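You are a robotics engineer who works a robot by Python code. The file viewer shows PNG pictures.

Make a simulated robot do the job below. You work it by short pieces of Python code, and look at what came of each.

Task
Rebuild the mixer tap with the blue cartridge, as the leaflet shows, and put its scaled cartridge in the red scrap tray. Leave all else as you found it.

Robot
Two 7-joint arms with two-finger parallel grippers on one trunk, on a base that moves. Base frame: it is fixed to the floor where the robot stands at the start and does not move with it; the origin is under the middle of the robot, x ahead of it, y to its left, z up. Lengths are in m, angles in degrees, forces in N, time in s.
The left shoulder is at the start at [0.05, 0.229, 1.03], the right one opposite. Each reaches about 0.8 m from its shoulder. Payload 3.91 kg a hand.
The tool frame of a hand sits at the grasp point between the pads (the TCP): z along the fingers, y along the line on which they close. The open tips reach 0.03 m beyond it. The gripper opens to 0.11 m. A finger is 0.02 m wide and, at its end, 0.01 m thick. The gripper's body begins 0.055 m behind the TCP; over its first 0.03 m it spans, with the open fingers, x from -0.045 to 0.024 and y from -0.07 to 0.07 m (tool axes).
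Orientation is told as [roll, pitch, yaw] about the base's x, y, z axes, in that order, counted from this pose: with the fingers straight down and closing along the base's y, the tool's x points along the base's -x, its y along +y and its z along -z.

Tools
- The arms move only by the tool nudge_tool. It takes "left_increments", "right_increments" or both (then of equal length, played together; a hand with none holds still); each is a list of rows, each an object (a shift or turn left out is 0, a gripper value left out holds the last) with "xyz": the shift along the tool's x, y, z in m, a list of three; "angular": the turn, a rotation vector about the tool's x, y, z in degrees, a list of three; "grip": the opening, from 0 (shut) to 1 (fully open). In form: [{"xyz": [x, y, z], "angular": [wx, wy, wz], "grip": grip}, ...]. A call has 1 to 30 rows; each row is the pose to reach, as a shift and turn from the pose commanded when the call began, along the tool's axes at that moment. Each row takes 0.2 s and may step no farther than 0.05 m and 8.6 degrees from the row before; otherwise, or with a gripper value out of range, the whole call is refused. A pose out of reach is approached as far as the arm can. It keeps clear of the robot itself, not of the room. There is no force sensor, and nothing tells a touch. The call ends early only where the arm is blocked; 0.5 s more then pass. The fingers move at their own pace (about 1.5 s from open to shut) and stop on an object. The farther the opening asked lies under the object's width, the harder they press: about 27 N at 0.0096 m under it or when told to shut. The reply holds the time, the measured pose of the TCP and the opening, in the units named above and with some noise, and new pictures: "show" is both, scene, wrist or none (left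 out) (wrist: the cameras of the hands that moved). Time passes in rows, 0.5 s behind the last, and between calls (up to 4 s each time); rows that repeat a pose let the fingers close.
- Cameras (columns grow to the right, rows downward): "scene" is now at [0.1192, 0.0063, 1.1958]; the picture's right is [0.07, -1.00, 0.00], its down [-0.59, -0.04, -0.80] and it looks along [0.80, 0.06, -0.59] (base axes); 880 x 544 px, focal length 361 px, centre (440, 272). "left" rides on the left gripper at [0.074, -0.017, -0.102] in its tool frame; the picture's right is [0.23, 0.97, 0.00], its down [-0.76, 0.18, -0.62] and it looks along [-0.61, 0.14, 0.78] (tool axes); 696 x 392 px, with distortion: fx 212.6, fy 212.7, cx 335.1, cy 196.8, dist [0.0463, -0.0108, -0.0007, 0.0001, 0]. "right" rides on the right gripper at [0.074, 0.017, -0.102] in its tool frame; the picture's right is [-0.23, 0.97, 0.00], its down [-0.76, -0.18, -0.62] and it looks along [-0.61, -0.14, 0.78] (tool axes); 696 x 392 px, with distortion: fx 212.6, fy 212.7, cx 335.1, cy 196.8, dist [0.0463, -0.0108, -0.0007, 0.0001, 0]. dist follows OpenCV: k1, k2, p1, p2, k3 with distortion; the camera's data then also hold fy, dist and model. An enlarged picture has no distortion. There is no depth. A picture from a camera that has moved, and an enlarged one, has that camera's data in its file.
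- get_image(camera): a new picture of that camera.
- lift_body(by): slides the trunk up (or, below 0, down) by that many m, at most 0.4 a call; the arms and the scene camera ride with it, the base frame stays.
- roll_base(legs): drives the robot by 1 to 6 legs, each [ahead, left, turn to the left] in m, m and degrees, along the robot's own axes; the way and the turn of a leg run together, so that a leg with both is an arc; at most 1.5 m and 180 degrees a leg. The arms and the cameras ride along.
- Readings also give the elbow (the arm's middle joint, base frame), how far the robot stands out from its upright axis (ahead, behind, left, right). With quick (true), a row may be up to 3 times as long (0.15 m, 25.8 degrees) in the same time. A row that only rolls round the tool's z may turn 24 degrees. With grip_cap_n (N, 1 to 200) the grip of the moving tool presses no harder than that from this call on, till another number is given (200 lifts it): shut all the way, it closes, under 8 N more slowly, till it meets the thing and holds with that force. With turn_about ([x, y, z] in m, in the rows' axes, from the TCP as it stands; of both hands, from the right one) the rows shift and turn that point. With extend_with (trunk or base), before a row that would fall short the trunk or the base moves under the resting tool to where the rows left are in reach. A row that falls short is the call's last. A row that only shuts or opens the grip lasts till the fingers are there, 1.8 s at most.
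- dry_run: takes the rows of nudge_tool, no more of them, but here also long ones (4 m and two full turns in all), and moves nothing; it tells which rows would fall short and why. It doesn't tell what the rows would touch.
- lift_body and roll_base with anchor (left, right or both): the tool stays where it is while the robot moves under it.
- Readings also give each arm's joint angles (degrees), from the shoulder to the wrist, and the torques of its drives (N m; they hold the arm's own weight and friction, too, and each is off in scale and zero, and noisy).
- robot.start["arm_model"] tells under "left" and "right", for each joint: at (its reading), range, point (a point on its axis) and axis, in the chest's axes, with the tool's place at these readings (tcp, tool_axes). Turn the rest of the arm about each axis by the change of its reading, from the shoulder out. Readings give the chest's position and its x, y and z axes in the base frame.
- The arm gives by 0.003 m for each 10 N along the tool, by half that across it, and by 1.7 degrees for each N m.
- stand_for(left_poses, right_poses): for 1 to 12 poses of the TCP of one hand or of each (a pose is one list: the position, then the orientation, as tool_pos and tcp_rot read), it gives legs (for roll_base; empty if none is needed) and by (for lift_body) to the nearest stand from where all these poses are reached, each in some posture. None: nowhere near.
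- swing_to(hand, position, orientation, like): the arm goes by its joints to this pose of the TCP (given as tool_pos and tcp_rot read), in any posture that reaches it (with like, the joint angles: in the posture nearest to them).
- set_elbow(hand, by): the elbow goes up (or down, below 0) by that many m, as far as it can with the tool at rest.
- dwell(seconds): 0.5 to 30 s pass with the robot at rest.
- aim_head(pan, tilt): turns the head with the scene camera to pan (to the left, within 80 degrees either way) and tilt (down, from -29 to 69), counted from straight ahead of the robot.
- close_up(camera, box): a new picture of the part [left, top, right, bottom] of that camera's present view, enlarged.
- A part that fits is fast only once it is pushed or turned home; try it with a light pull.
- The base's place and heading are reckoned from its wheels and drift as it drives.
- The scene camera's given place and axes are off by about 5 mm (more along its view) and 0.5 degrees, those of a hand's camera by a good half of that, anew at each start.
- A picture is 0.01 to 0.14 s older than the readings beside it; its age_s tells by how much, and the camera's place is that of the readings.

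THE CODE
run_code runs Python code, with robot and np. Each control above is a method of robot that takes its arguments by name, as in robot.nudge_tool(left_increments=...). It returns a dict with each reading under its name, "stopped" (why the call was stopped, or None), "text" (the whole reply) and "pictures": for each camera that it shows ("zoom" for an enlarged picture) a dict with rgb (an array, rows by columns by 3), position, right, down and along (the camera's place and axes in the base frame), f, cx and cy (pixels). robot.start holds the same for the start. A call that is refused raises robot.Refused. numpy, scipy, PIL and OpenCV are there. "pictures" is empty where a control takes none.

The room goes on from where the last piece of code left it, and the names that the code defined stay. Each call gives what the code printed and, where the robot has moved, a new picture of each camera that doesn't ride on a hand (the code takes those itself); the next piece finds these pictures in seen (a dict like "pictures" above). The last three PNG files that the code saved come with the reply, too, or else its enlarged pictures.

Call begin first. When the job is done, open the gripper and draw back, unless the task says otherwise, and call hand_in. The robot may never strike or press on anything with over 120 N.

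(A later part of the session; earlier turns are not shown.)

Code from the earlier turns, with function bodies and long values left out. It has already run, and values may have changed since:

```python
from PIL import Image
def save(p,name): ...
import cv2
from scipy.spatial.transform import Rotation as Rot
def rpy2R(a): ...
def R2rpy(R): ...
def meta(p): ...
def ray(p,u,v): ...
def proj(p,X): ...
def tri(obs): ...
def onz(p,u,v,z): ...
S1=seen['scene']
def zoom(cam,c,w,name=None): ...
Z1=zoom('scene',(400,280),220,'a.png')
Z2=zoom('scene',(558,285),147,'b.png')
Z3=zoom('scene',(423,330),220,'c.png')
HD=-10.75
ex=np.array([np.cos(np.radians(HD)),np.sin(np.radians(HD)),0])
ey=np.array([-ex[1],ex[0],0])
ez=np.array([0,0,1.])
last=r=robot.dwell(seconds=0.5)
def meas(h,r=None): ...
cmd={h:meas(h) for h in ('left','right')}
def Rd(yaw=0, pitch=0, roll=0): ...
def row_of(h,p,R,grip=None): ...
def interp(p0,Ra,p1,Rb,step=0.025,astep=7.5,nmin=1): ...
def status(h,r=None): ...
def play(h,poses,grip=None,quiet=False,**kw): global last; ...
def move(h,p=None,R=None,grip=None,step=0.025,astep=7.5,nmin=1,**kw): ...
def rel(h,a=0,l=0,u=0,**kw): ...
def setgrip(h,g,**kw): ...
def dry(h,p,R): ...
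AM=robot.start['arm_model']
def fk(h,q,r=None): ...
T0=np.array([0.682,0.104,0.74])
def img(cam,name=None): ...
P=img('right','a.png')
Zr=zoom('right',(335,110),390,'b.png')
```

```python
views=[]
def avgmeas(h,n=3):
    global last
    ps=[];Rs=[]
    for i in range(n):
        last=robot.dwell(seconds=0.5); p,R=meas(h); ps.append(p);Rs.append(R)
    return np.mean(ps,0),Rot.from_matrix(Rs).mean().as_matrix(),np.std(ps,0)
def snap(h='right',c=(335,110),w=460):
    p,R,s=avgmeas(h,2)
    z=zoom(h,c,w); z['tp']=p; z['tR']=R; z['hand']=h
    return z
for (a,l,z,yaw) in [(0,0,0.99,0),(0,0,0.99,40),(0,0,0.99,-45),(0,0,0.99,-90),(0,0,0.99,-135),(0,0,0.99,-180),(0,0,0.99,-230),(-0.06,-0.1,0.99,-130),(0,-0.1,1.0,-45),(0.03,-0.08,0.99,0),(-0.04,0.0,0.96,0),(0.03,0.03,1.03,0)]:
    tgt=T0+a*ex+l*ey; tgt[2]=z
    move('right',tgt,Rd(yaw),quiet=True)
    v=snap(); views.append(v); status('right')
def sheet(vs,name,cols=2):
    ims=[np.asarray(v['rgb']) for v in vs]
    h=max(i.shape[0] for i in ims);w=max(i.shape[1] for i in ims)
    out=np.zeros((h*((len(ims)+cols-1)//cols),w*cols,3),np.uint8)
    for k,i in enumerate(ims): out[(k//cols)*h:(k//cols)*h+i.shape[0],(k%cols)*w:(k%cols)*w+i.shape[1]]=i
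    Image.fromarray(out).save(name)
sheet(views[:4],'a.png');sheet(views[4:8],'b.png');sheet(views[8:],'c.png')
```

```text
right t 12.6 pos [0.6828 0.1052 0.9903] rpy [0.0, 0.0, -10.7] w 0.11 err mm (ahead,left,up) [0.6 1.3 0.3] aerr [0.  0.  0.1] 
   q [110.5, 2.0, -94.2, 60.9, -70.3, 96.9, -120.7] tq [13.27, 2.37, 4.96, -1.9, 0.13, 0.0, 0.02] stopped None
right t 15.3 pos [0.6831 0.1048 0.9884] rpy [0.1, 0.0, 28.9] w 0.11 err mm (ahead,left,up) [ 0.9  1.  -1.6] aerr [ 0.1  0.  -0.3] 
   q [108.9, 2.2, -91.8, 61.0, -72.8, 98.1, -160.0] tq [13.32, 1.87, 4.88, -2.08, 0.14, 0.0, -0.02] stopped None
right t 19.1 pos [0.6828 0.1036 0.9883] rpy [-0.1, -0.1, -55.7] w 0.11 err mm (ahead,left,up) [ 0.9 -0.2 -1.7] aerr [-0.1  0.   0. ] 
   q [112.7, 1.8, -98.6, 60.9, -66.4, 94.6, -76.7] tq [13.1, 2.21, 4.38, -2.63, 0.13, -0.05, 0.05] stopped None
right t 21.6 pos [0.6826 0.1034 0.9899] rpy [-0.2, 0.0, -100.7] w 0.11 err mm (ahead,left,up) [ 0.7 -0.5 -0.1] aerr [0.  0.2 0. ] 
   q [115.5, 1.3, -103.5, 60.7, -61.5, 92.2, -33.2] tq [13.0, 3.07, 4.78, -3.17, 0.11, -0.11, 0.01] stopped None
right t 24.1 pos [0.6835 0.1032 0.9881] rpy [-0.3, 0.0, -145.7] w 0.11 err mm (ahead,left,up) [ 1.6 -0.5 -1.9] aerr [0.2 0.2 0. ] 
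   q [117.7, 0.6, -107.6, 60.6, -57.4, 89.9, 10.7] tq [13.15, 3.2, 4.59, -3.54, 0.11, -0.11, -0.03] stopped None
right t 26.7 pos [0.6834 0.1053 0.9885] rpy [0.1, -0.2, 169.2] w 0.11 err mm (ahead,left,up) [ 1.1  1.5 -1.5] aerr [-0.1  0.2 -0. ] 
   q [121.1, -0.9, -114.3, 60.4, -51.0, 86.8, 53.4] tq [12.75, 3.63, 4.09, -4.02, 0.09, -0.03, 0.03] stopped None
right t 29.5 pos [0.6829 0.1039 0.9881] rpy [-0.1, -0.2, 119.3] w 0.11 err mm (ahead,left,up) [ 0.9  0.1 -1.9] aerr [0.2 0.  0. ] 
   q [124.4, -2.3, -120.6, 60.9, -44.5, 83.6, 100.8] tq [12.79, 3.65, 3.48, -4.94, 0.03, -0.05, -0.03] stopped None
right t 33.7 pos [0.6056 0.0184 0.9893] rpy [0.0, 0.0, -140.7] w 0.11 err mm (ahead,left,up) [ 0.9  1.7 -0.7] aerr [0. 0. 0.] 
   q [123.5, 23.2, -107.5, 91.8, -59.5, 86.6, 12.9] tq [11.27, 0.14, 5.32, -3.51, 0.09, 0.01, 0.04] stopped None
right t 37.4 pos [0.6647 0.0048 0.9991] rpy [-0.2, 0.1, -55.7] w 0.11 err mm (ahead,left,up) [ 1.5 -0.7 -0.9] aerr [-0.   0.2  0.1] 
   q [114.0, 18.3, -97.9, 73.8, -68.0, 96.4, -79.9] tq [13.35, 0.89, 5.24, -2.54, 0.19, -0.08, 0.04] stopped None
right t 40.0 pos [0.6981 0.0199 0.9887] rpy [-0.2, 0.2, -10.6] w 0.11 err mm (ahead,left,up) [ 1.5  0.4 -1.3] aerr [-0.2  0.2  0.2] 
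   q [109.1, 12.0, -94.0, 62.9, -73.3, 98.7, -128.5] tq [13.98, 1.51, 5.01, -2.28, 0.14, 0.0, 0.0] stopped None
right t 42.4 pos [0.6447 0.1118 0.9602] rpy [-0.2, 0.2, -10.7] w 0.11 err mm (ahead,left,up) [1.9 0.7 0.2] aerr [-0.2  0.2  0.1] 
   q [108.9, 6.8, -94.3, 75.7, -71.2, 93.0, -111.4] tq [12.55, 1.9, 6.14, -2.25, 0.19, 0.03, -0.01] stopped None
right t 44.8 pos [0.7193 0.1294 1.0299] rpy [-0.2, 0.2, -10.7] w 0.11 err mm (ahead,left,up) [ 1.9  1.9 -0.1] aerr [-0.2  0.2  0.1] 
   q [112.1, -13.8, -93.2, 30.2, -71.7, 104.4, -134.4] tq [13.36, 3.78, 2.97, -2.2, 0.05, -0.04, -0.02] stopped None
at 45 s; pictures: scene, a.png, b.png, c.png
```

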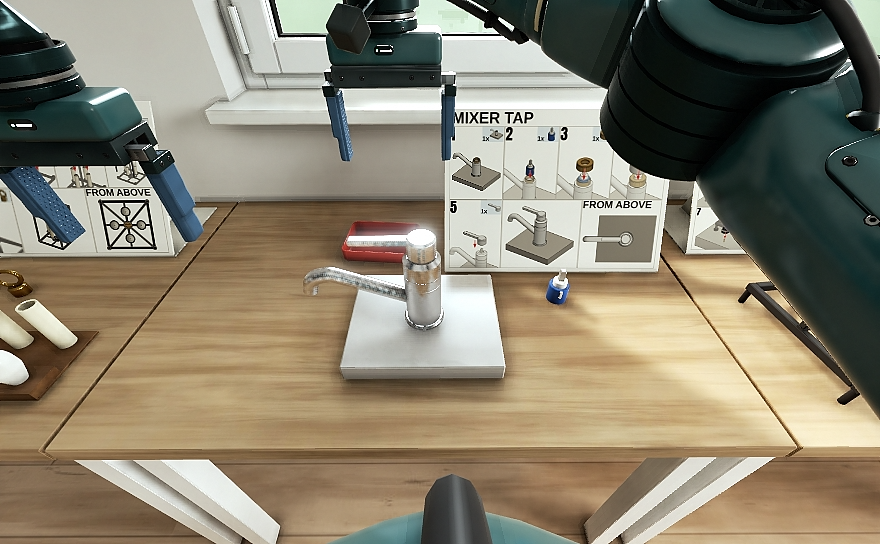

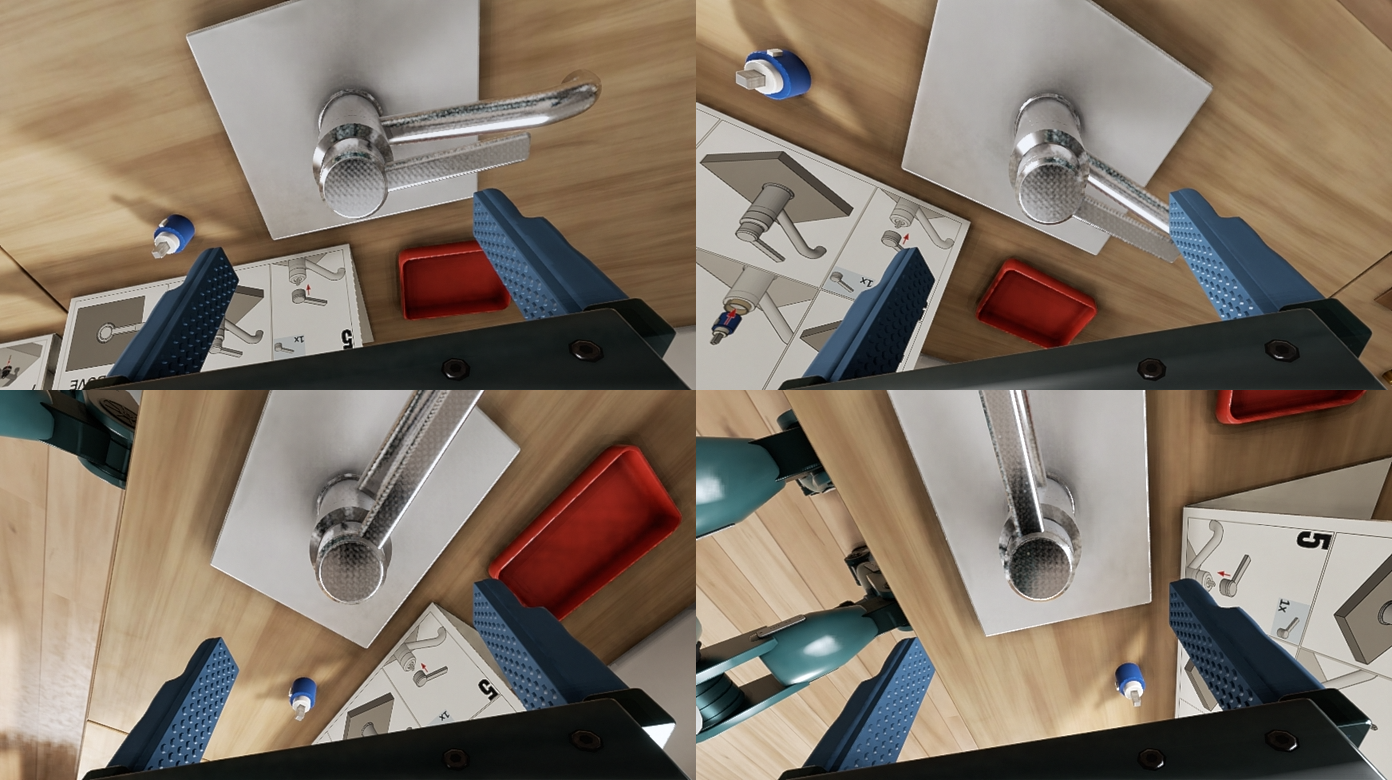

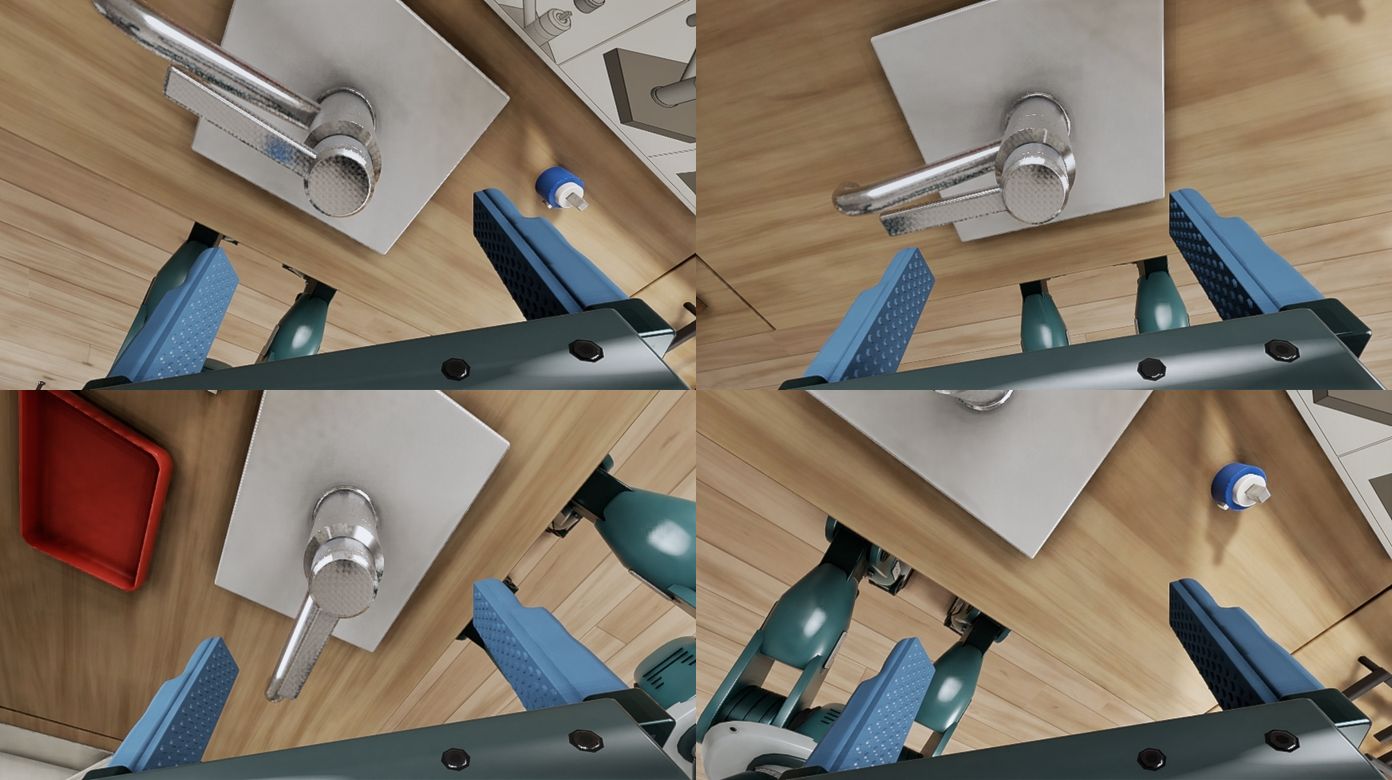

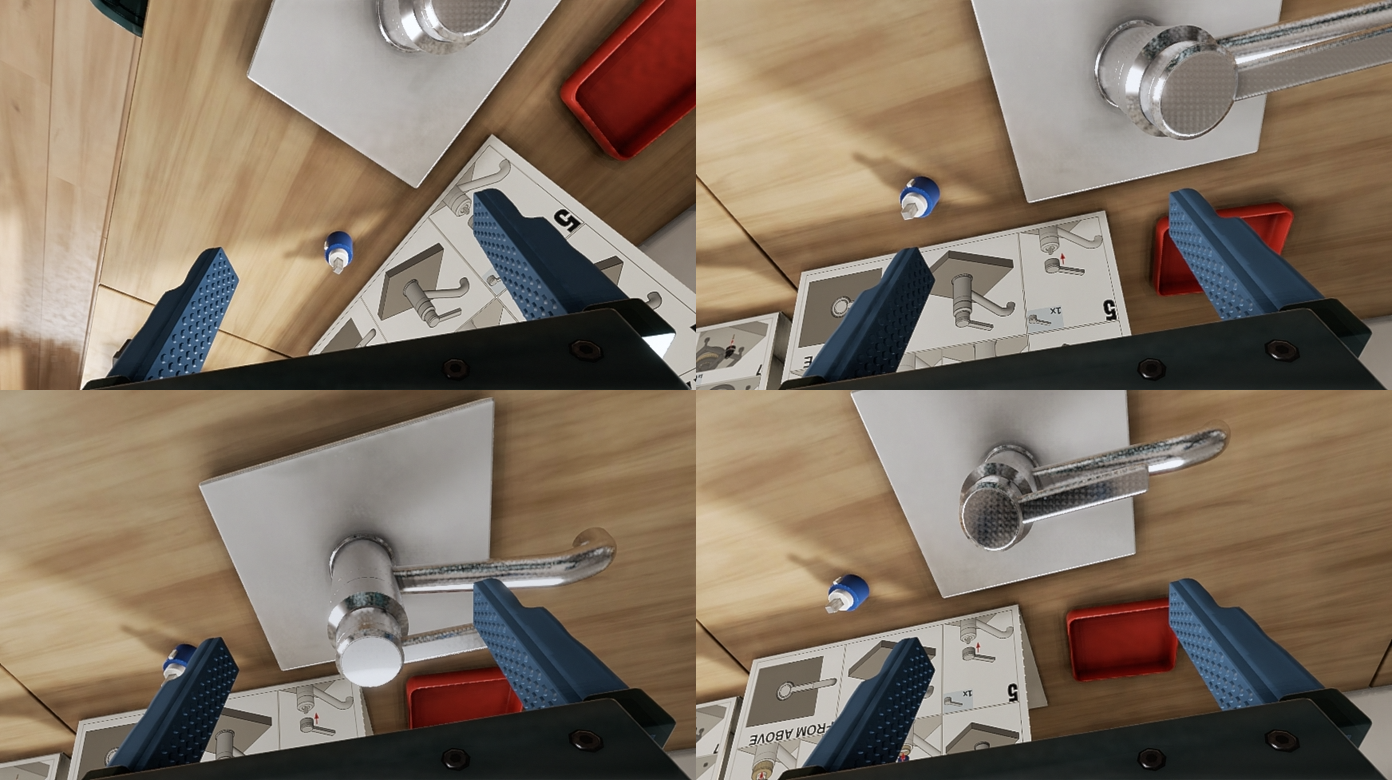

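```python
from scipy.optimize import least_squares
OBS=[dict(FR=(187,36),BR=(275,239),leaf=(349,244),lever=(354,189),stem=(160,251)),
dict(BR=(206,167),FL=(516,88),BL=(404,254),leaf=(274,222),lever=(354,193),stem=(51,79)),
dict(FR=(211,175),BR=(368,258),BL=(521,59),leaf=(432,213),lever=(349,181),stem=(301,325)),
dict(FR=(291,245),BR=(455,212),leaf=(488,117),lever=(343,179),stem=(440,311)),
dict(FL=(192,147),FR=(386,254),BR=(510,98),lever=(337,184),stem=(582,205)),
dict(BL=(175,39),FL=(267,241),FR=(468,198),lever=(338,192)),
dict(BL=(215,192),FL=(374,262),FR=(510,55),lever=(343,196)),
dict(FR=(337,168),stem=(567,104)),
dict(FR=(247,76),BR=(417,188),leaf=(492,135),stem=(337,268)),
dict(BR=(333,202),BL=(562,151),leaf=(409,211),lever=(500,92),stem=(212,213)),
dict(FR=(200,95),FL=(494,10),BR=(282,280),lever=(371,272)),
dict(BR=(248,207),BL=(440,163),leaf=(323,215),lever=(296,129),stem=(135,217))]
mt=np.array([v['tR'].T@(v['position']-v['tp']) for v in views]); print(mt.mean(0),mt.std(0))
mR=Rot.from_matrix([v['tR'].T@np.array([v['right'],v['down'],v['along']]).T for v in views]); mR0=mR.mean().as_matrix(); print(mR0, np.degrees((mR*mR.mean().inv()).magnitude()).round(2))
MOUNT={'right':(mt.mean(0),mR0)}
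def cal(v,m=None):
    t,R=m or MOUNT[v['hand']]
    o=dict(v); o['position']=v['tp']+v['tR']@t; A=v['tR']@R
    o['right'],o['down'],o['along']=A.T
    return o
names=['FR','FL','BR','BL','leaf','lever','stem']
X0=np.array([tri([(views[i],*o[n]) for i,o in enumerate(OBS) if n in o])[0] for n in names]); print(X0)
def mnt(x): return (mt.mean(0)+x[:3],mR0@Rot.from_rotvec(x[3:6]).as_matrix())
def res(x):
    m=mnt(x); X=x[6:].reshape(-1,3); out=[]
    for v,o in zip(views,OBS):
        c=cal(v,m)
        for n,uv in o.items(): out+=list(proj(c,X[names.index(n)])[0]-uv)
    return np.r_[out,x[:3]/0.003,x[3:6]/0.006]
x0=np.r_[np.zeros(6),X0.ravel()]; print('rms0',np.sqrt(np.mean(res(x0)**2)))
s=least_squares(res,x0,x_scale=0.001); print('rms',np.sqrt(np.mean(s.fun**2)))
sd=np.sqrt(np.diag(np.linalg.inv(s.jac.T@s.jac)))
print(s.x[:3]*1e3,np.degrees(s.x[3:6]),sd[:3]*1e3,np.degrees(sd[3:6]))
XP=dict(zip(names,s.x[6:].reshape(-1,3)))
for n in names: print(n,XP[n].round(4))
print(np.linalg.norm(XP['FR']-XP['FL']),np.linalg.norm(XP['FR']-XP['BR']),np.mean([XP[n] for n in names[:4]],0))
MOUNT['right']=mnt(s.x)
```

```text
[ 0.07378399  0.01739386 -0.10219729] [0.00106109 0.00120194 0.00077034]
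[[-2.27288091e-01 -7.61791728e-01 -6.06641152e-01]
 [ 9.73827532e-01 -1.77640684e-01 -1.41787608e-01]
 [ 2.48477792e-04 -6.22990490e-01  7.82229370e-01]] [0.14 0.18 0.14 0.08 0.1  0.08 0.15 0.12 0.06 0.22 0.1  0.09]
[[ 0.562   0.0073  0.7289]
 [ 0.6076  0.2494  0.7266]
 [ 0.7612 -0.0293  0.7312]
 [ 0.8108  0.2151  0.7209]
 [ 0.8177  0.0478  0.7068]
 [ 0.6842  0.1092  0.894 ]
 [ 0.7089 -0.1473  0.7607]]
rms0 2.3103459900164376
rms 0.9830318820326854
[-4.08412656  0.85677883 -0.08403399] [-0.06559768 -0.16403698 -0.01565459] [0.65684814 0.45385807 2.99335354] [0.12053603 0.11534495 0.12014024]
FR [0.5655 0.0112 0.7449]
FL [0.6099 0.2433 0.7447]
BR [ 0.7592 -0.0259  0.7431]
BL [0.8029 0.2077 0.7437]
leaf [0.8156 0.0477 0.7165]
lever [0.6839 0.1094 0.9034]
stem [ 0.7083 -0.1392  0.7735]
0.23636255126681333 0.19716553952541305 [0.68436912 0.1090635  0.74409539]
at 45 s; pictures: none, as the robot has not moved
```

```python
PL=[(0,0,0.99,0),(0,0,0.99,40),(0,0,0.99,-45),(0,0,0.99,-90),(0,0,0.99,-135),(0,0,0.99,-180),(0,0,0.99,-230),(-0.06,-0.1,0.99,-130),(0,-0.1,1.0,-45),(0.03,-0.08,0.99,0),(-0.04,0.0,0.96,0),(0.03,0.03,1.03,0)]
CP=[];
for (a,l,z,yaw) in PL:
    t=T0+a*ex+l*ey;t[2]=z;CP.append((t,Rd(yaw)))
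ep=np.array([v['tp']-c[0] for v,c in zip(views,CP)]); eR=np.array([Rot.from_matrix(v['tR']@c[1].T).as_rotvec(degrees=True) for v,c in zip(views,CP)])
print(ep.mean(0),ep.std(0),eR.mean(0),eR.std(0))
ep2=np.array([v['position']-(c[0]+c[1]@np.array([0.074,0.017,-0.102])) for v,c in zip(views,CP)]); print(ep2.mean(0),ep2.std(0))
G_t=ep.mean(0); G_R=Rot.from_rotvec(eR.mean(0),degrees=True).as_matrix()
for v,c in zip(views,CP):
    v['mp'],v['mR']=v['tp'],v['tR']
    v['tp']=c[0]+G_t; v['tR']=G_R@c[1]
s=least_squares(res,x0,x_scale=0.001); print('rms',np.sqrt(np.mean(s.fun**2)))
print(s.x[:3]*1e3,np.degrees(s.x[3:6]))
XP=dict(zip(names,s.x[6:].reshape(-1,3)))
for n in names: print(n,XP[n].round(4))
MOUNT['right']=mnt(s.x)
c=cal(views[0])
im=np.asarray(views[0]['rgb']).copy()
im=cv2.resize(im,None,fx=2,fy=2,interpolation=cv2.INTER_CUBIC)
for y in (-0.055,0.055):
    for x in (-0.01,0.01):
        for z in (0.03,0,-0.03):
            uv=proj(c,c['tp']+c['tR']@np.array([x,y,z]))[0]; cv2.circle(im,(int(uv[0]*2+.5),int(uv[1]*2+.5)),3,(255,0,0),-1)
Image.fromarray(im).save('a.png')
```

```text
[ 0.00128575  0.00033764 -0.00094167] [0.00047338 0.0008626  0.00079499] [-0.0165475   0.12302249  0.0167575 ] [0.13673694 0.10537227 0.12641822]
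[ 0.00236302 -0.00025975 -0.00075   ] [0.00098867 0.00100882 0.00075554]
rms 0.9204019592018594
[-3.66157338e+00  1.25416216e+00 -4.36397163e-07] [-0.24025902 -0.23385691 -0.03379081]
FR [0.5656 0.0114 0.7459]
FL [0.6098 0.2426 0.7461]
BR [ 0.7589 -0.0254  0.7449]
BL [0.8027 0.2075 0.7451]
leaf [0.8156 0.0479 0.7178]
lever [0.6839 0.1095 0.9033]
stem [ 0.7077 -0.1371  0.7771]
at 45 s; pictures: a.png
```

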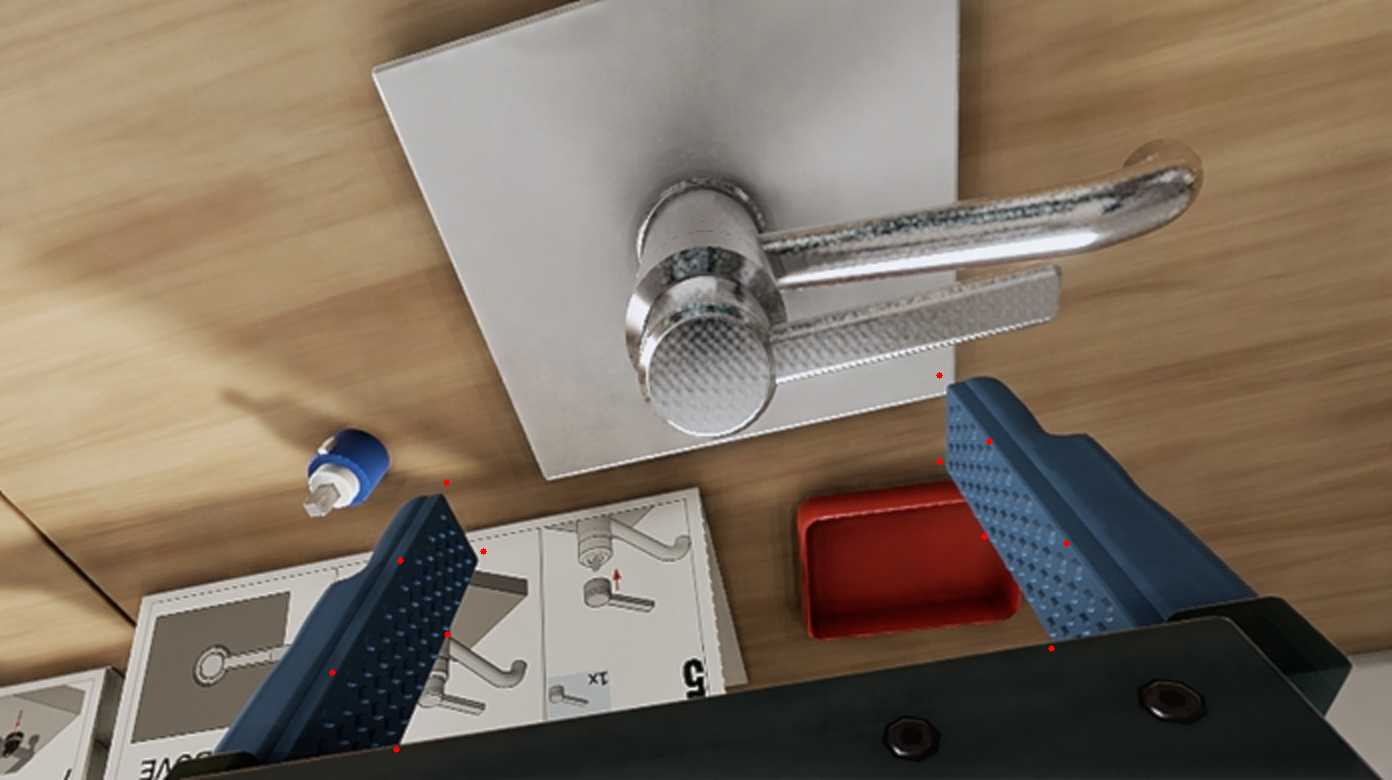

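```python
def onplane(p,u,v,P0,n):
    o,d=ray(p,u,v); return o+d*((P0-o)@n)/(d@n)
for uv,y in [((948,386),.055),((948,457),.055),((443,494),-.055),((477,560),-.055)]:
    X=onplane(c,(uv[0]-.5)/2,(uv[1]-.5)/2,c['tp']+c['tR'][:,1]*y,c['tR'][:,1]); print((c['tR'].T@(X-c['tp'])).round(4))
cmd['right']=(cmd['right'][0]+G_t,G_R@cmd['right'][1])
Za=zoom('scene',(423,315),240,'a.png'); Zb=zoom('scene',(423,270),147,'b.png'); Zc=zoom('scene',(558,285),147)
print(meta(Za))
for n in names: print(n,proj(Za,XP[n]).round(1),proj(Zb,XP[n]).round(1),proj(Zc,XP[n]).round(1))
save(Zc,'c.png')
```

```text
[0.0103 0.055  0.0238]
[-0.0055  0.055   0.0236]
[ 0.0093 -0.055   0.0261]
[-0.009  -0.055   0.0252]
{'position': array([0.291 , 0.1524, 1.1869]), 'right': array([-0.1871, -0.9823,  0.    ]), 'down': array([-0.657 ,  0.1251, -0.7435]), 'along': array([ 0.7303, -0.1391, -0.6688]), 'f': 1323.9, 'cx': 502.3, 'cy': 114.4, 'age_s': 0.024}
FR [[726.3 448.1]] [[907.6 828.9]] [[ 99.4 739.1]]
FL [[121.2 447.5]] [[-80.6 828. ]] [[-888.8  738.2]]
BR [[676.5 112.3]] [[826.3 280.6]] [[ 18.1 190.8]]
BL [[202.3 112.8]] [[ 51.9 281.4]] [[-756.3  191.6]]
leaf [[510.7  97.6]] [[555.5 256.6]] [[-252.7  166.8]]
lever [[416.3 -29.9]] [[401.3  48.3]] [[-406.9  -41.5]]
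stem [[944.1 103.1]] [[1263.3  265.5]] [[455.1 175.7]]
at 45 s; pictures: a.png, b.png, c.png
```

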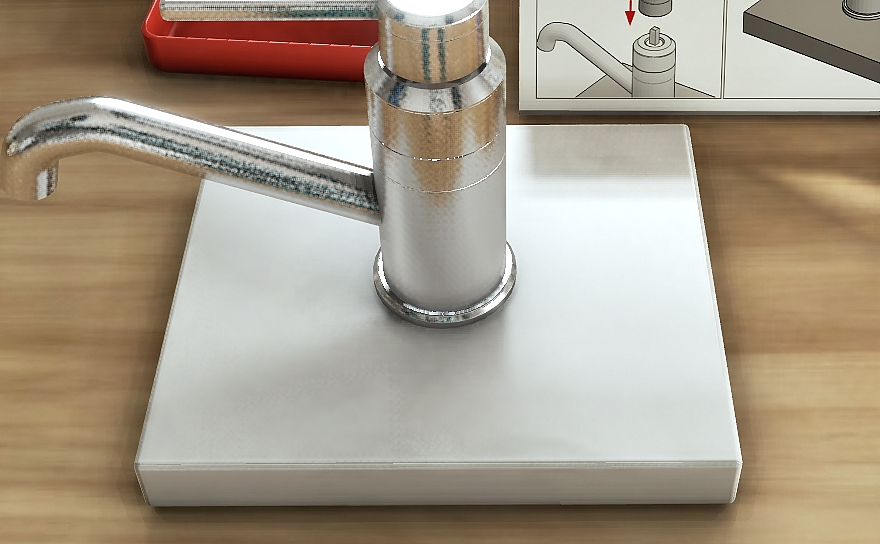

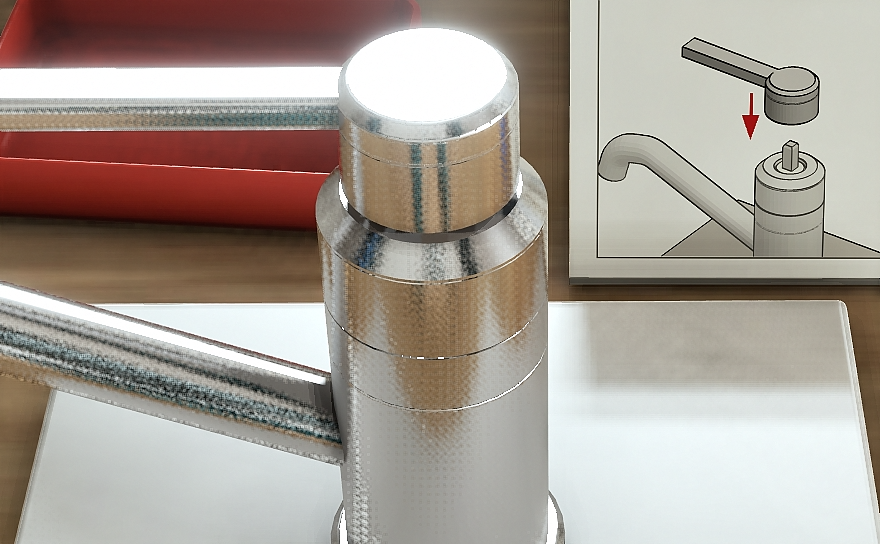

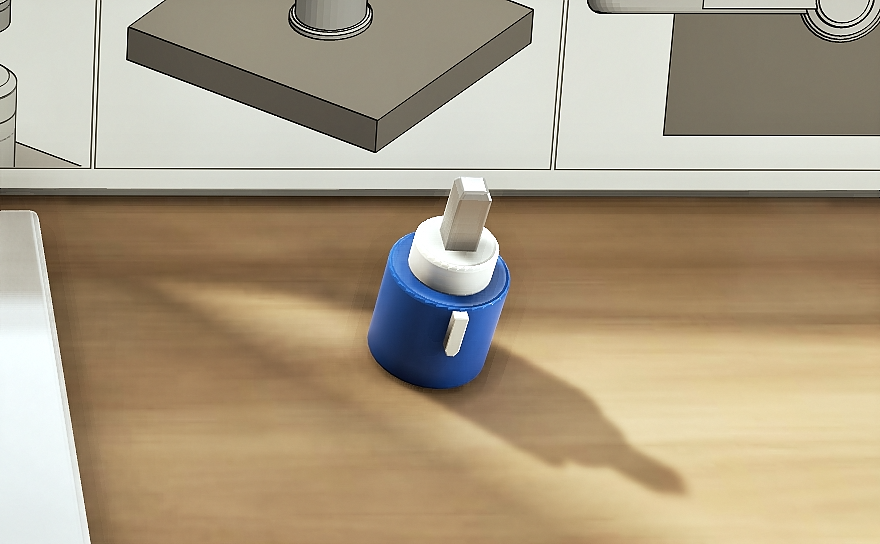

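```python
DZ=0.004; TIP=0.029
MOUNT['right']=(MOUNT['right'][0]+np.array([0,0,DZ]),MOUNT['right'][1])
for n in names: XP[n]=XP[n]-np.array([0,0,DZ])
SO=[(Za,'FR',(741,461)),(Za,'FL',(135,464)),(Za,'BR',(689,124)),(Za,'leaf',(519,110)),(Zb,'lever',(428,77)),(Zc,'stem',(471,185))]
def scal(v,x=None):
    x=SC if x is None else x
    o=dict(v); A=np.array([v['right'],v['down'],v['along']]).T
    o['position']=np.array(v['position'])+A@x[:3]; A=A@Rot.from_rotvec(x[3:]).as_matrix(); o['right'],o['down'],o['along']=A.T
    return o
def res2(x): return np.r_[np.concatenate([(proj(scal(v,x),XP[n])[0]-uv)*1324/v['f']/2 for v,n,uv in SO]),x[:3]/0.006,x[3:]/0.009]
s2=least_squares(res2,np.zeros(6),x_scale=0.001); SC=s2.x; print(SC[:3]*1e3,np.degrees(SC[3:]),s2.fun.round(1))
T=np.array([0.6840,0.1093,0])
cb=scal(Zb); ca=scal(Za)
def zfront(c,u,v,rad,C=None):
    C=T if C is None else C
    o,d=ray(c,u,v); q=o[:2]-C[:2]; a=d[:2]@d[:2]; b=2*q@d[:2]; cc=q@q-rad**2
    t=(-b-np.sqrt(b*b-4*a*cc))/(2*a); return (o+t*d).round(4)
def radius(c,u,v,C=None):
    C=T if C is None else C
    o,d=ray(c,u,v); n=np.array([-d[1],d[0]]);n/=np.linalg.norm(n); return round(float((o[:2]-C[:2])@n),4)
print('lever r',radius(cb,339,100),radius(cb,520,100),'cap r',radius(cb,316,215),radius(cb,548,215),'body',radius(cb,341,470),radius(cb,549,470))
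for nm,uv,rad in [('lever top edge',(428,139),.0205),('lever bottom',(432,234),.0205),('cap top',(432,243),.021),('cap shoulder',(434,283),.0275),('cap bottom',(437,358),.0275),('line',(440,410),.0275)]: print(nm,zfront(cb,*uv,rad))
print('plate bottom',onplane(ca,440,505,XP['FR'],ex), onplane(ca,440,462,XP['FR'],ex))
for uv in [(375,172),(381,222),(100,97),(110,146),(30,199),(0,160),(162,2),(162,20)]: 
    X=onplane(ca,*uv,T,ex); print(uv,round((X-T)@ey,4),X[2].round(4))
```

```text
[-5.71400082 -1.90693761  2.137642  ] [0.08724992 0.0504385  0.35398676] [ 0.4 -0.1  1.   0.1 -1.2 -0.5  0.6 -0.7 -1.3 -0.8  0.4  2.  -1.  -0.3
  0.4  0.2  0.1  0.7]
lever r 0.0195 -0.0212 cap r 0.027 -0.0275 body 0.0269 -0.0276
lever top edge [0.6637 0.1118 0.8968]
lever bottom [0.6637 0.1119 0.8697]
cap top [0.6632 0.1121 0.8674]
cap shoulder [0.6567 0.1129 0.8611]
cap bottom [0.6568 0.1131 0.8376]
line [0.6567 0.113  0.8205]
plate bottom [0.58774661 0.12784689 0.71190804] [0.58754496 0.12678478 0.74245118]
(375, 172) 0.0267 0.8045
(381, 222) 0.0262 0.7746
(100, 97) 0.1315 0.8465
(110, 146) 0.1329 0.8202
(30, 199) 0.1726 0.79
(0, 160) 0.1793 0.8128
(162, 2) 0.0992 0.8927
(162, 20) 0.1006 0.8843
at 45 s; pictures: none, as the robot has not moved
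```

```python
def W(a=0,l=0,z=0): 
    p=T+a*ex+l*ey; p=p.copy(); p[2]=z; return p
def toW(p): p=np.array(p); return np.array([(p-T)@ex,(p-T)@ey,p[2]]).round(4)
def hz(h='right',c=(335,160),w=240,name=None):
    z=zoom(h,c,w,name); z['tp'],z['tR']=cmd[h][0].copy(),cmd[h][1].copy(); z['hand']=h
    return cal(z) if h in MOUNT else z
def sz(X,w=147,name=None):
    uv=proj(scal(S1),X)[0]; return scal(zoom('scene',uv,w,name))
S1=img('scene')
print('lever dir',np.degrees(np.arctan2(*(XP['FL']-XP['FR']+XP['BL']-XP['BR'])[[1,0]]))-90)
move('right',W(0,0,0.98),Rd(-90),grip=0.62)
move('right',W(0,0,0.903),step=0.012)
a=hz(name='a.png'); b=sz(W(0,0,0.87),name='b.png')
```

```text
lever dir -10.72613855180272
right t 47.7 pos [0.6859 0.1096 0.9799] rpy [0.1, 0.0, -101.0] w 0.0678 err mm (ahead,left,up) [ 1.8  0.6 -0.1] aerr [-0.  -0.1 -0.2] 
   q [113.2, 0.8, -101.0, 60.7, -64.9, 92.5, -31.5] tq [13.87, 2.95, 4.55, -2.76, 0.19, -0.09, 0.03] stopped None
right t 49.4 pos [0.6843 0.1085 0.9011] rpy [0.1, 0.1, -100.9] w 0.0678 err mm (ahead,left,up) [ 0.4 -0.7 -1.9] aerr [ 0.1 -0.1 -0.2] 
   q [106.6, 2.4, -104.4, 66.6, -69.4, 84.6, -28.7] tq [13.14, 1.36, 5.12, -2.16, 0.05, -0.11, 0.08] stopped None
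at 49 s; pictures: scene, a.png, b.png
```

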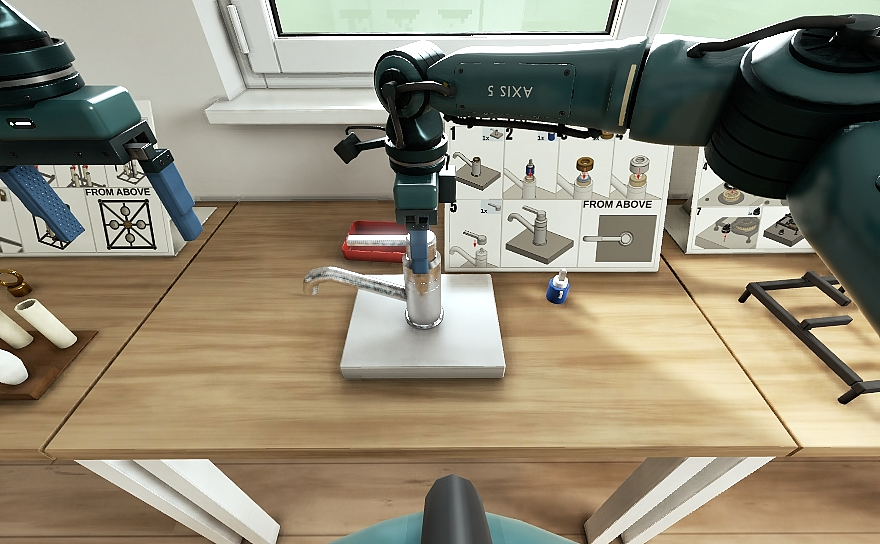

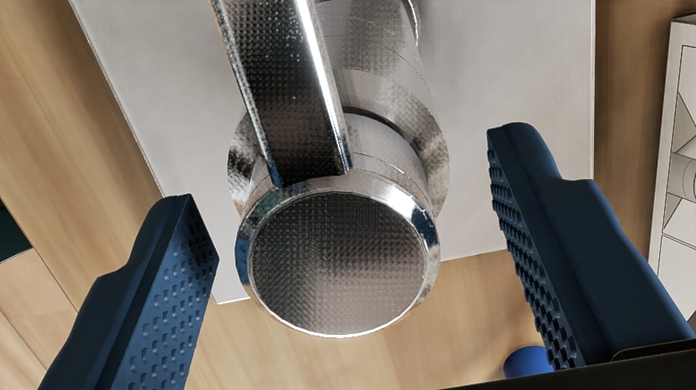

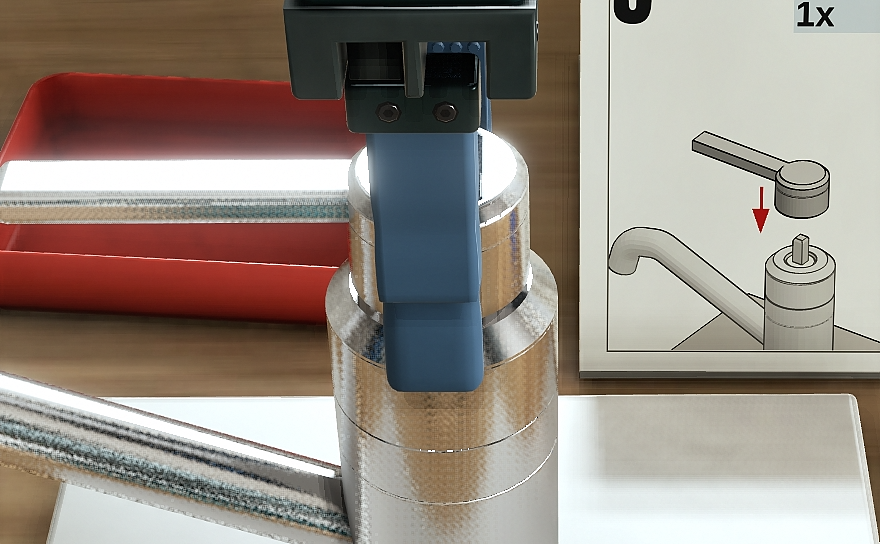

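```python
def circ(C,z,r,n=48):
    t=np.linspace(0,2*np.pi,n,endpoint=False); return np.stack([C[0]+r*np.cos(t),C[1]+r*np.sin(t),np.full(n,z)],1)
def overlay(v,sets,name,k=2):
    im=cv2.resize(np.asarray(v['rgb']).astype(np.uint8),None,fx=k,fy=k,interpolation=cv2.INTER_CUBIC)
    cols=[(255,0,0),(0,255,0),(0,255,255),(255,0,255),(255,255,0)]
    for j,Ps in enumerate(sets):
        for uv in proj(v,Ps): cv2.circle(im,(int(round((uv[0]+.5)*k-.5)),int(round((uv[1]+.5)*k-.5))),2,cols[j%5],-1)
    Image.fromarray(im).save(name)
def fitc(v,pts,z):
    Q=np.array([onplane(v,u,w,np.array([0,0,z]),ez)[:2] for u,w in pts])
    A=np.c_[2*Q,np.ones(len(Q))]; s=np.linalg.lstsq(A,(Q**2).sum(1),rcond=None)[0]
    r=np.sqrt(s[2]+s[0]**2+s[1]**2); C=np.array([s[0],s[1],z])
    print('centre',toW(C),'r',round(r,4),'res',round(float(np.std(np.linalg.norm(Q-s[:2],axis=1))),5)); return C,r
fitc(a,[(248,265),(336,191),(428,258),(340,335),(275,212),(400,212),(275,315),(400,315)],0.899)
def tips(h='right',w=None,z=None):
    w=last[h+'_width'] if w is None else w
    p,R=cmd[h]; return np.array([p+R@np.array([x,y,z or TIP]) for x in np.linspace(-.01,.01,5) for y in (-w/2,w/2)])
overlay(a,[circ(T,0.899,0.0175),circ(T,0.8965,0.0203),circ(T,0.861,0.0272),tips()],'a.png')
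p,R=cmd['right']
overlay(b,[circ(T,0.899,0.0175),circ(T,0.8697,0.0203),circ(T,0.861,0.0272),tips(w=0.0678+0.02)],'b.png',1)
```

```text
centre [-8.00e-04 -1.50e-03  8.99e-01] r 0.0181 res 0.00017
at 49 s; pictures: a.png, b.png
```

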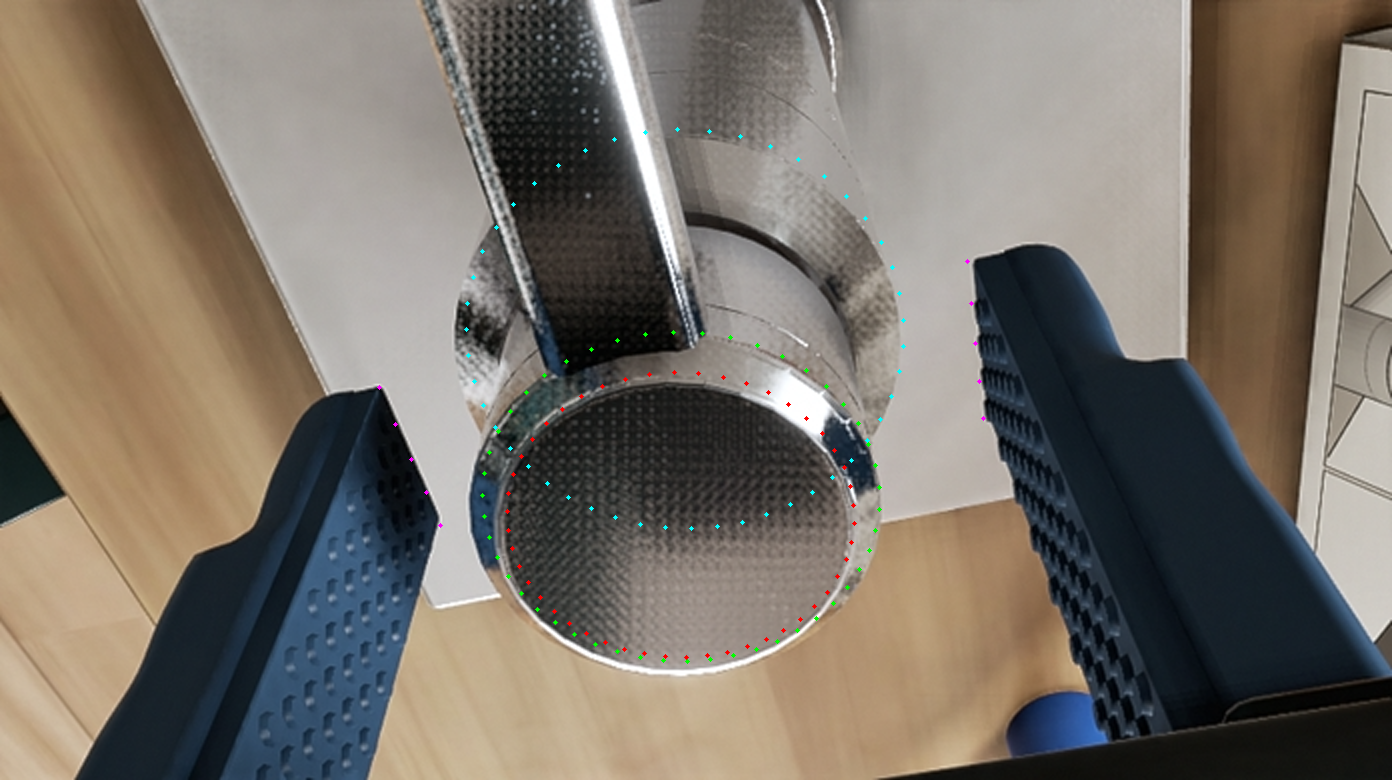

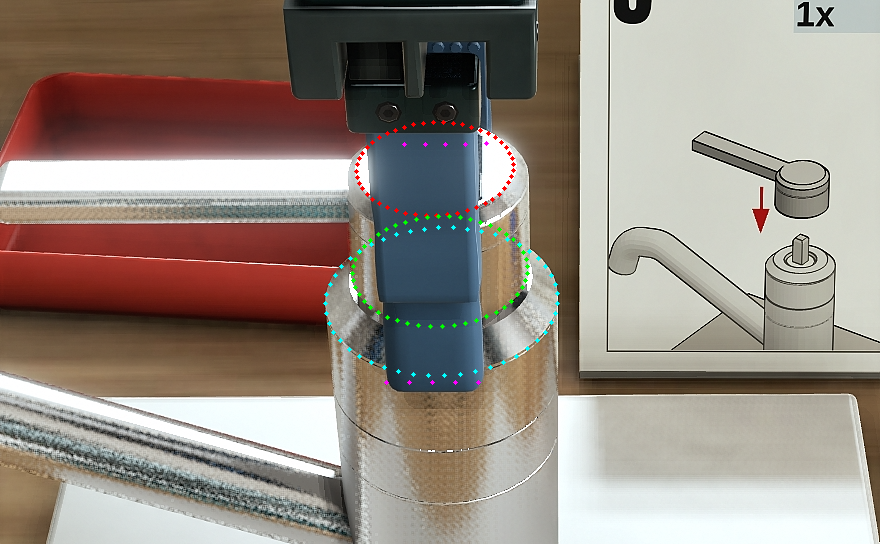

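```python
np.set_printoptions(suppress=True,precision=4,linewidth=160)
T=T-0.0007*ex-0.0005*ey
move('right',W(0,0,0.903),quiet=True)
setgrip('right',0.0)
LEV_GRASP=(cmd['right'][0].copy(),cmd['right'][1].copy())
b0=sz(W(0,0,0.80),w=260); a0=hz()
move('right',W(0,0,0.908),step=0.0015)
b1=sz(W(0,0,0.80),w=260); a1=hz()
sheet([b0,b1],'a.png'); sheet([a0,a1],'b.png')
```

```text
right t 51.2 pos [0.6844 0.1087 0.902 ] rpy [0.1, 0.1, -100.9] w 0.0416 err mm (ahead,left,up) [ 1.2 -0.  -1. ] aerr [ 0.1 -0.1 -0.2] 
   q [106.8, 2.5, -104.3, 66.9, -69.4, 84.6, -28.6] tq [13.3, 1.64, 5.42, -2.55, 0.14, -0.01, -0.01] stopped None
right t 52.6 pos [0.6838 0.1089 0.9073] rpy [0.1, 0.1, -100.9] w 0.0416 err mm (ahead,left,up) [ 0.6  0.1 -0.7] aerr [ 0.1 -0.1 -0.2] 
   q [107.2, 2.5, -104.0, 66.6, -69.2, 85.2, -28.7] tq [13.44, 1.44, 5.27, -2.81, 0.12, -0.04, 0.01] stopped None
at 53 s; pictures: scene, a.png, b.png
```

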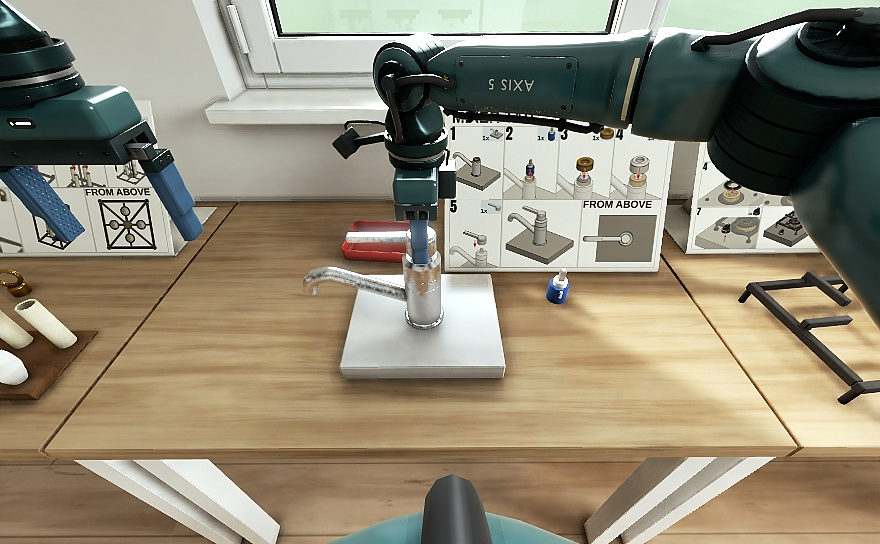

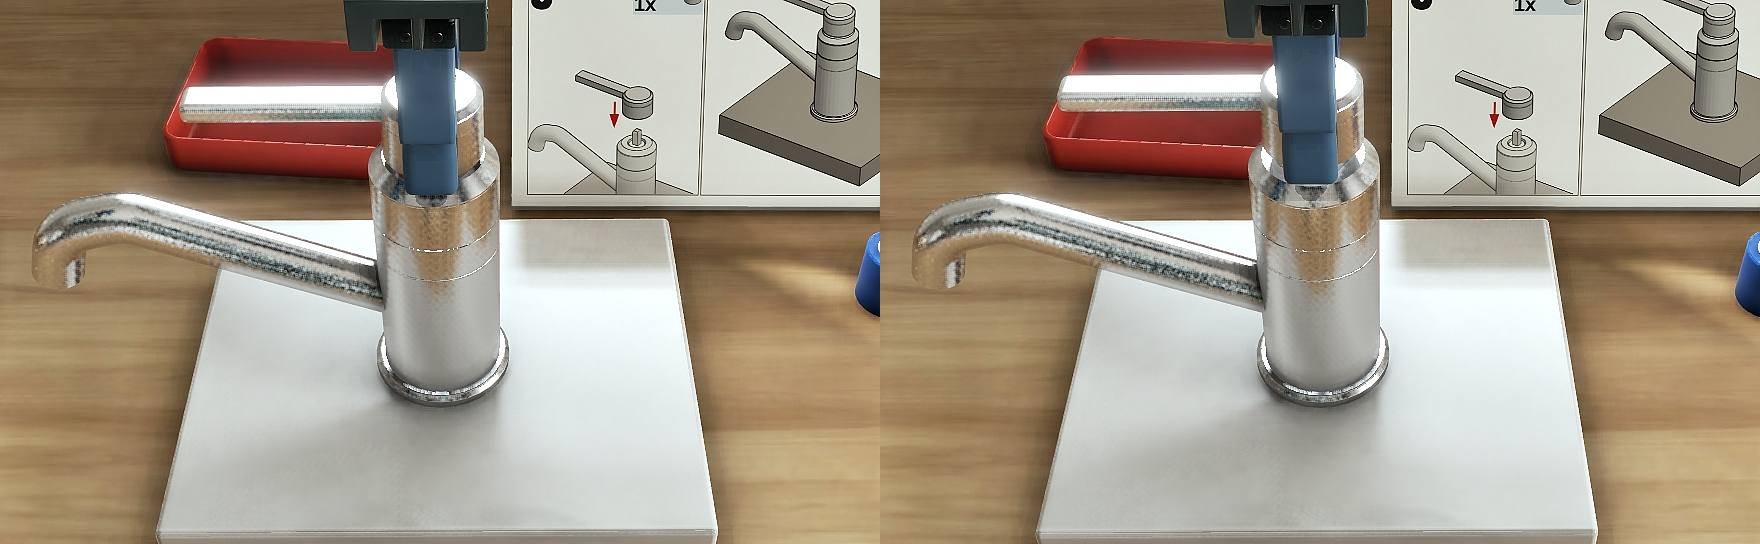

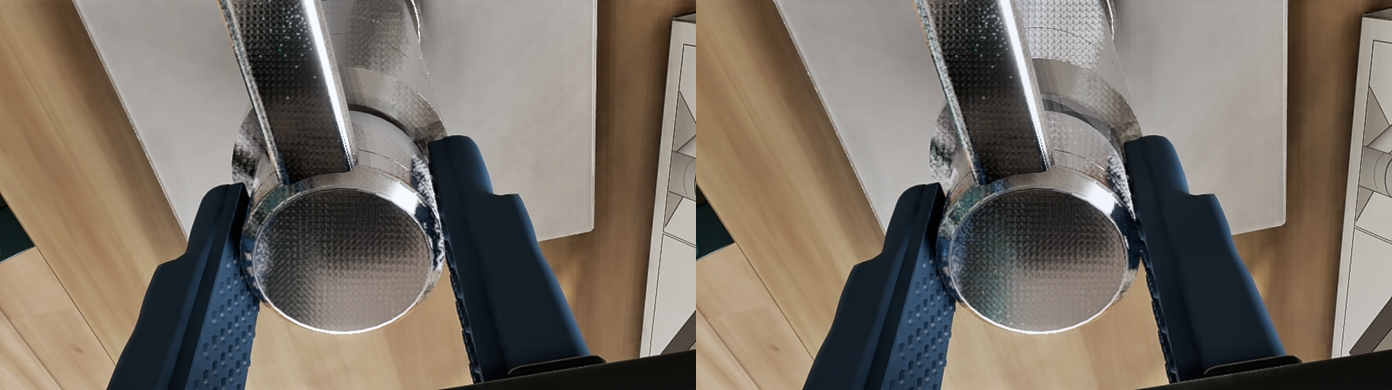

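```python
LEV_A=a1
move('right',W(0,0,0.935),step=0.004)
move('right',W(0,0,0.965),step=0.01)
b1=sz(W(0,0,0.89),name='a.png'); a1=hz(name='b.png')
```

```text
right t 54.4 pos [0.6838 0.1093 0.9342] rpy [0.1, 0.1, -100.9] w 0.0416 err mm (ahead,left,up) [ 0.5  0.5 -0.8] aerr [ 0.1 -0.1 -0.2] 
   q [109.3, 2.1, -102.5, 65.0, -67.8, 88.0, -29.4] tq [13.96, 1.5, 5.84, -3.32, 0.26, 0.03, -0.05] stopped None
right t 55.2 pos [0.684  0.109  0.9643] rpy [0.1, 0.1, -100.9] w 0.0416 err mm (ahead,left,up) [ 0.8  0.2 -0.7] aerr [ 0.1 -0.1 -0.2] 
   q [111.6, 1.6, -100.8, 62.8, -66.4, 91.2, -30.4] tq [13.99, 1.54, 5.47, -2.91, 0.27, 0.02, -0.06] stopped None
at 55 s; pictures: scene, a.png, b.png
```

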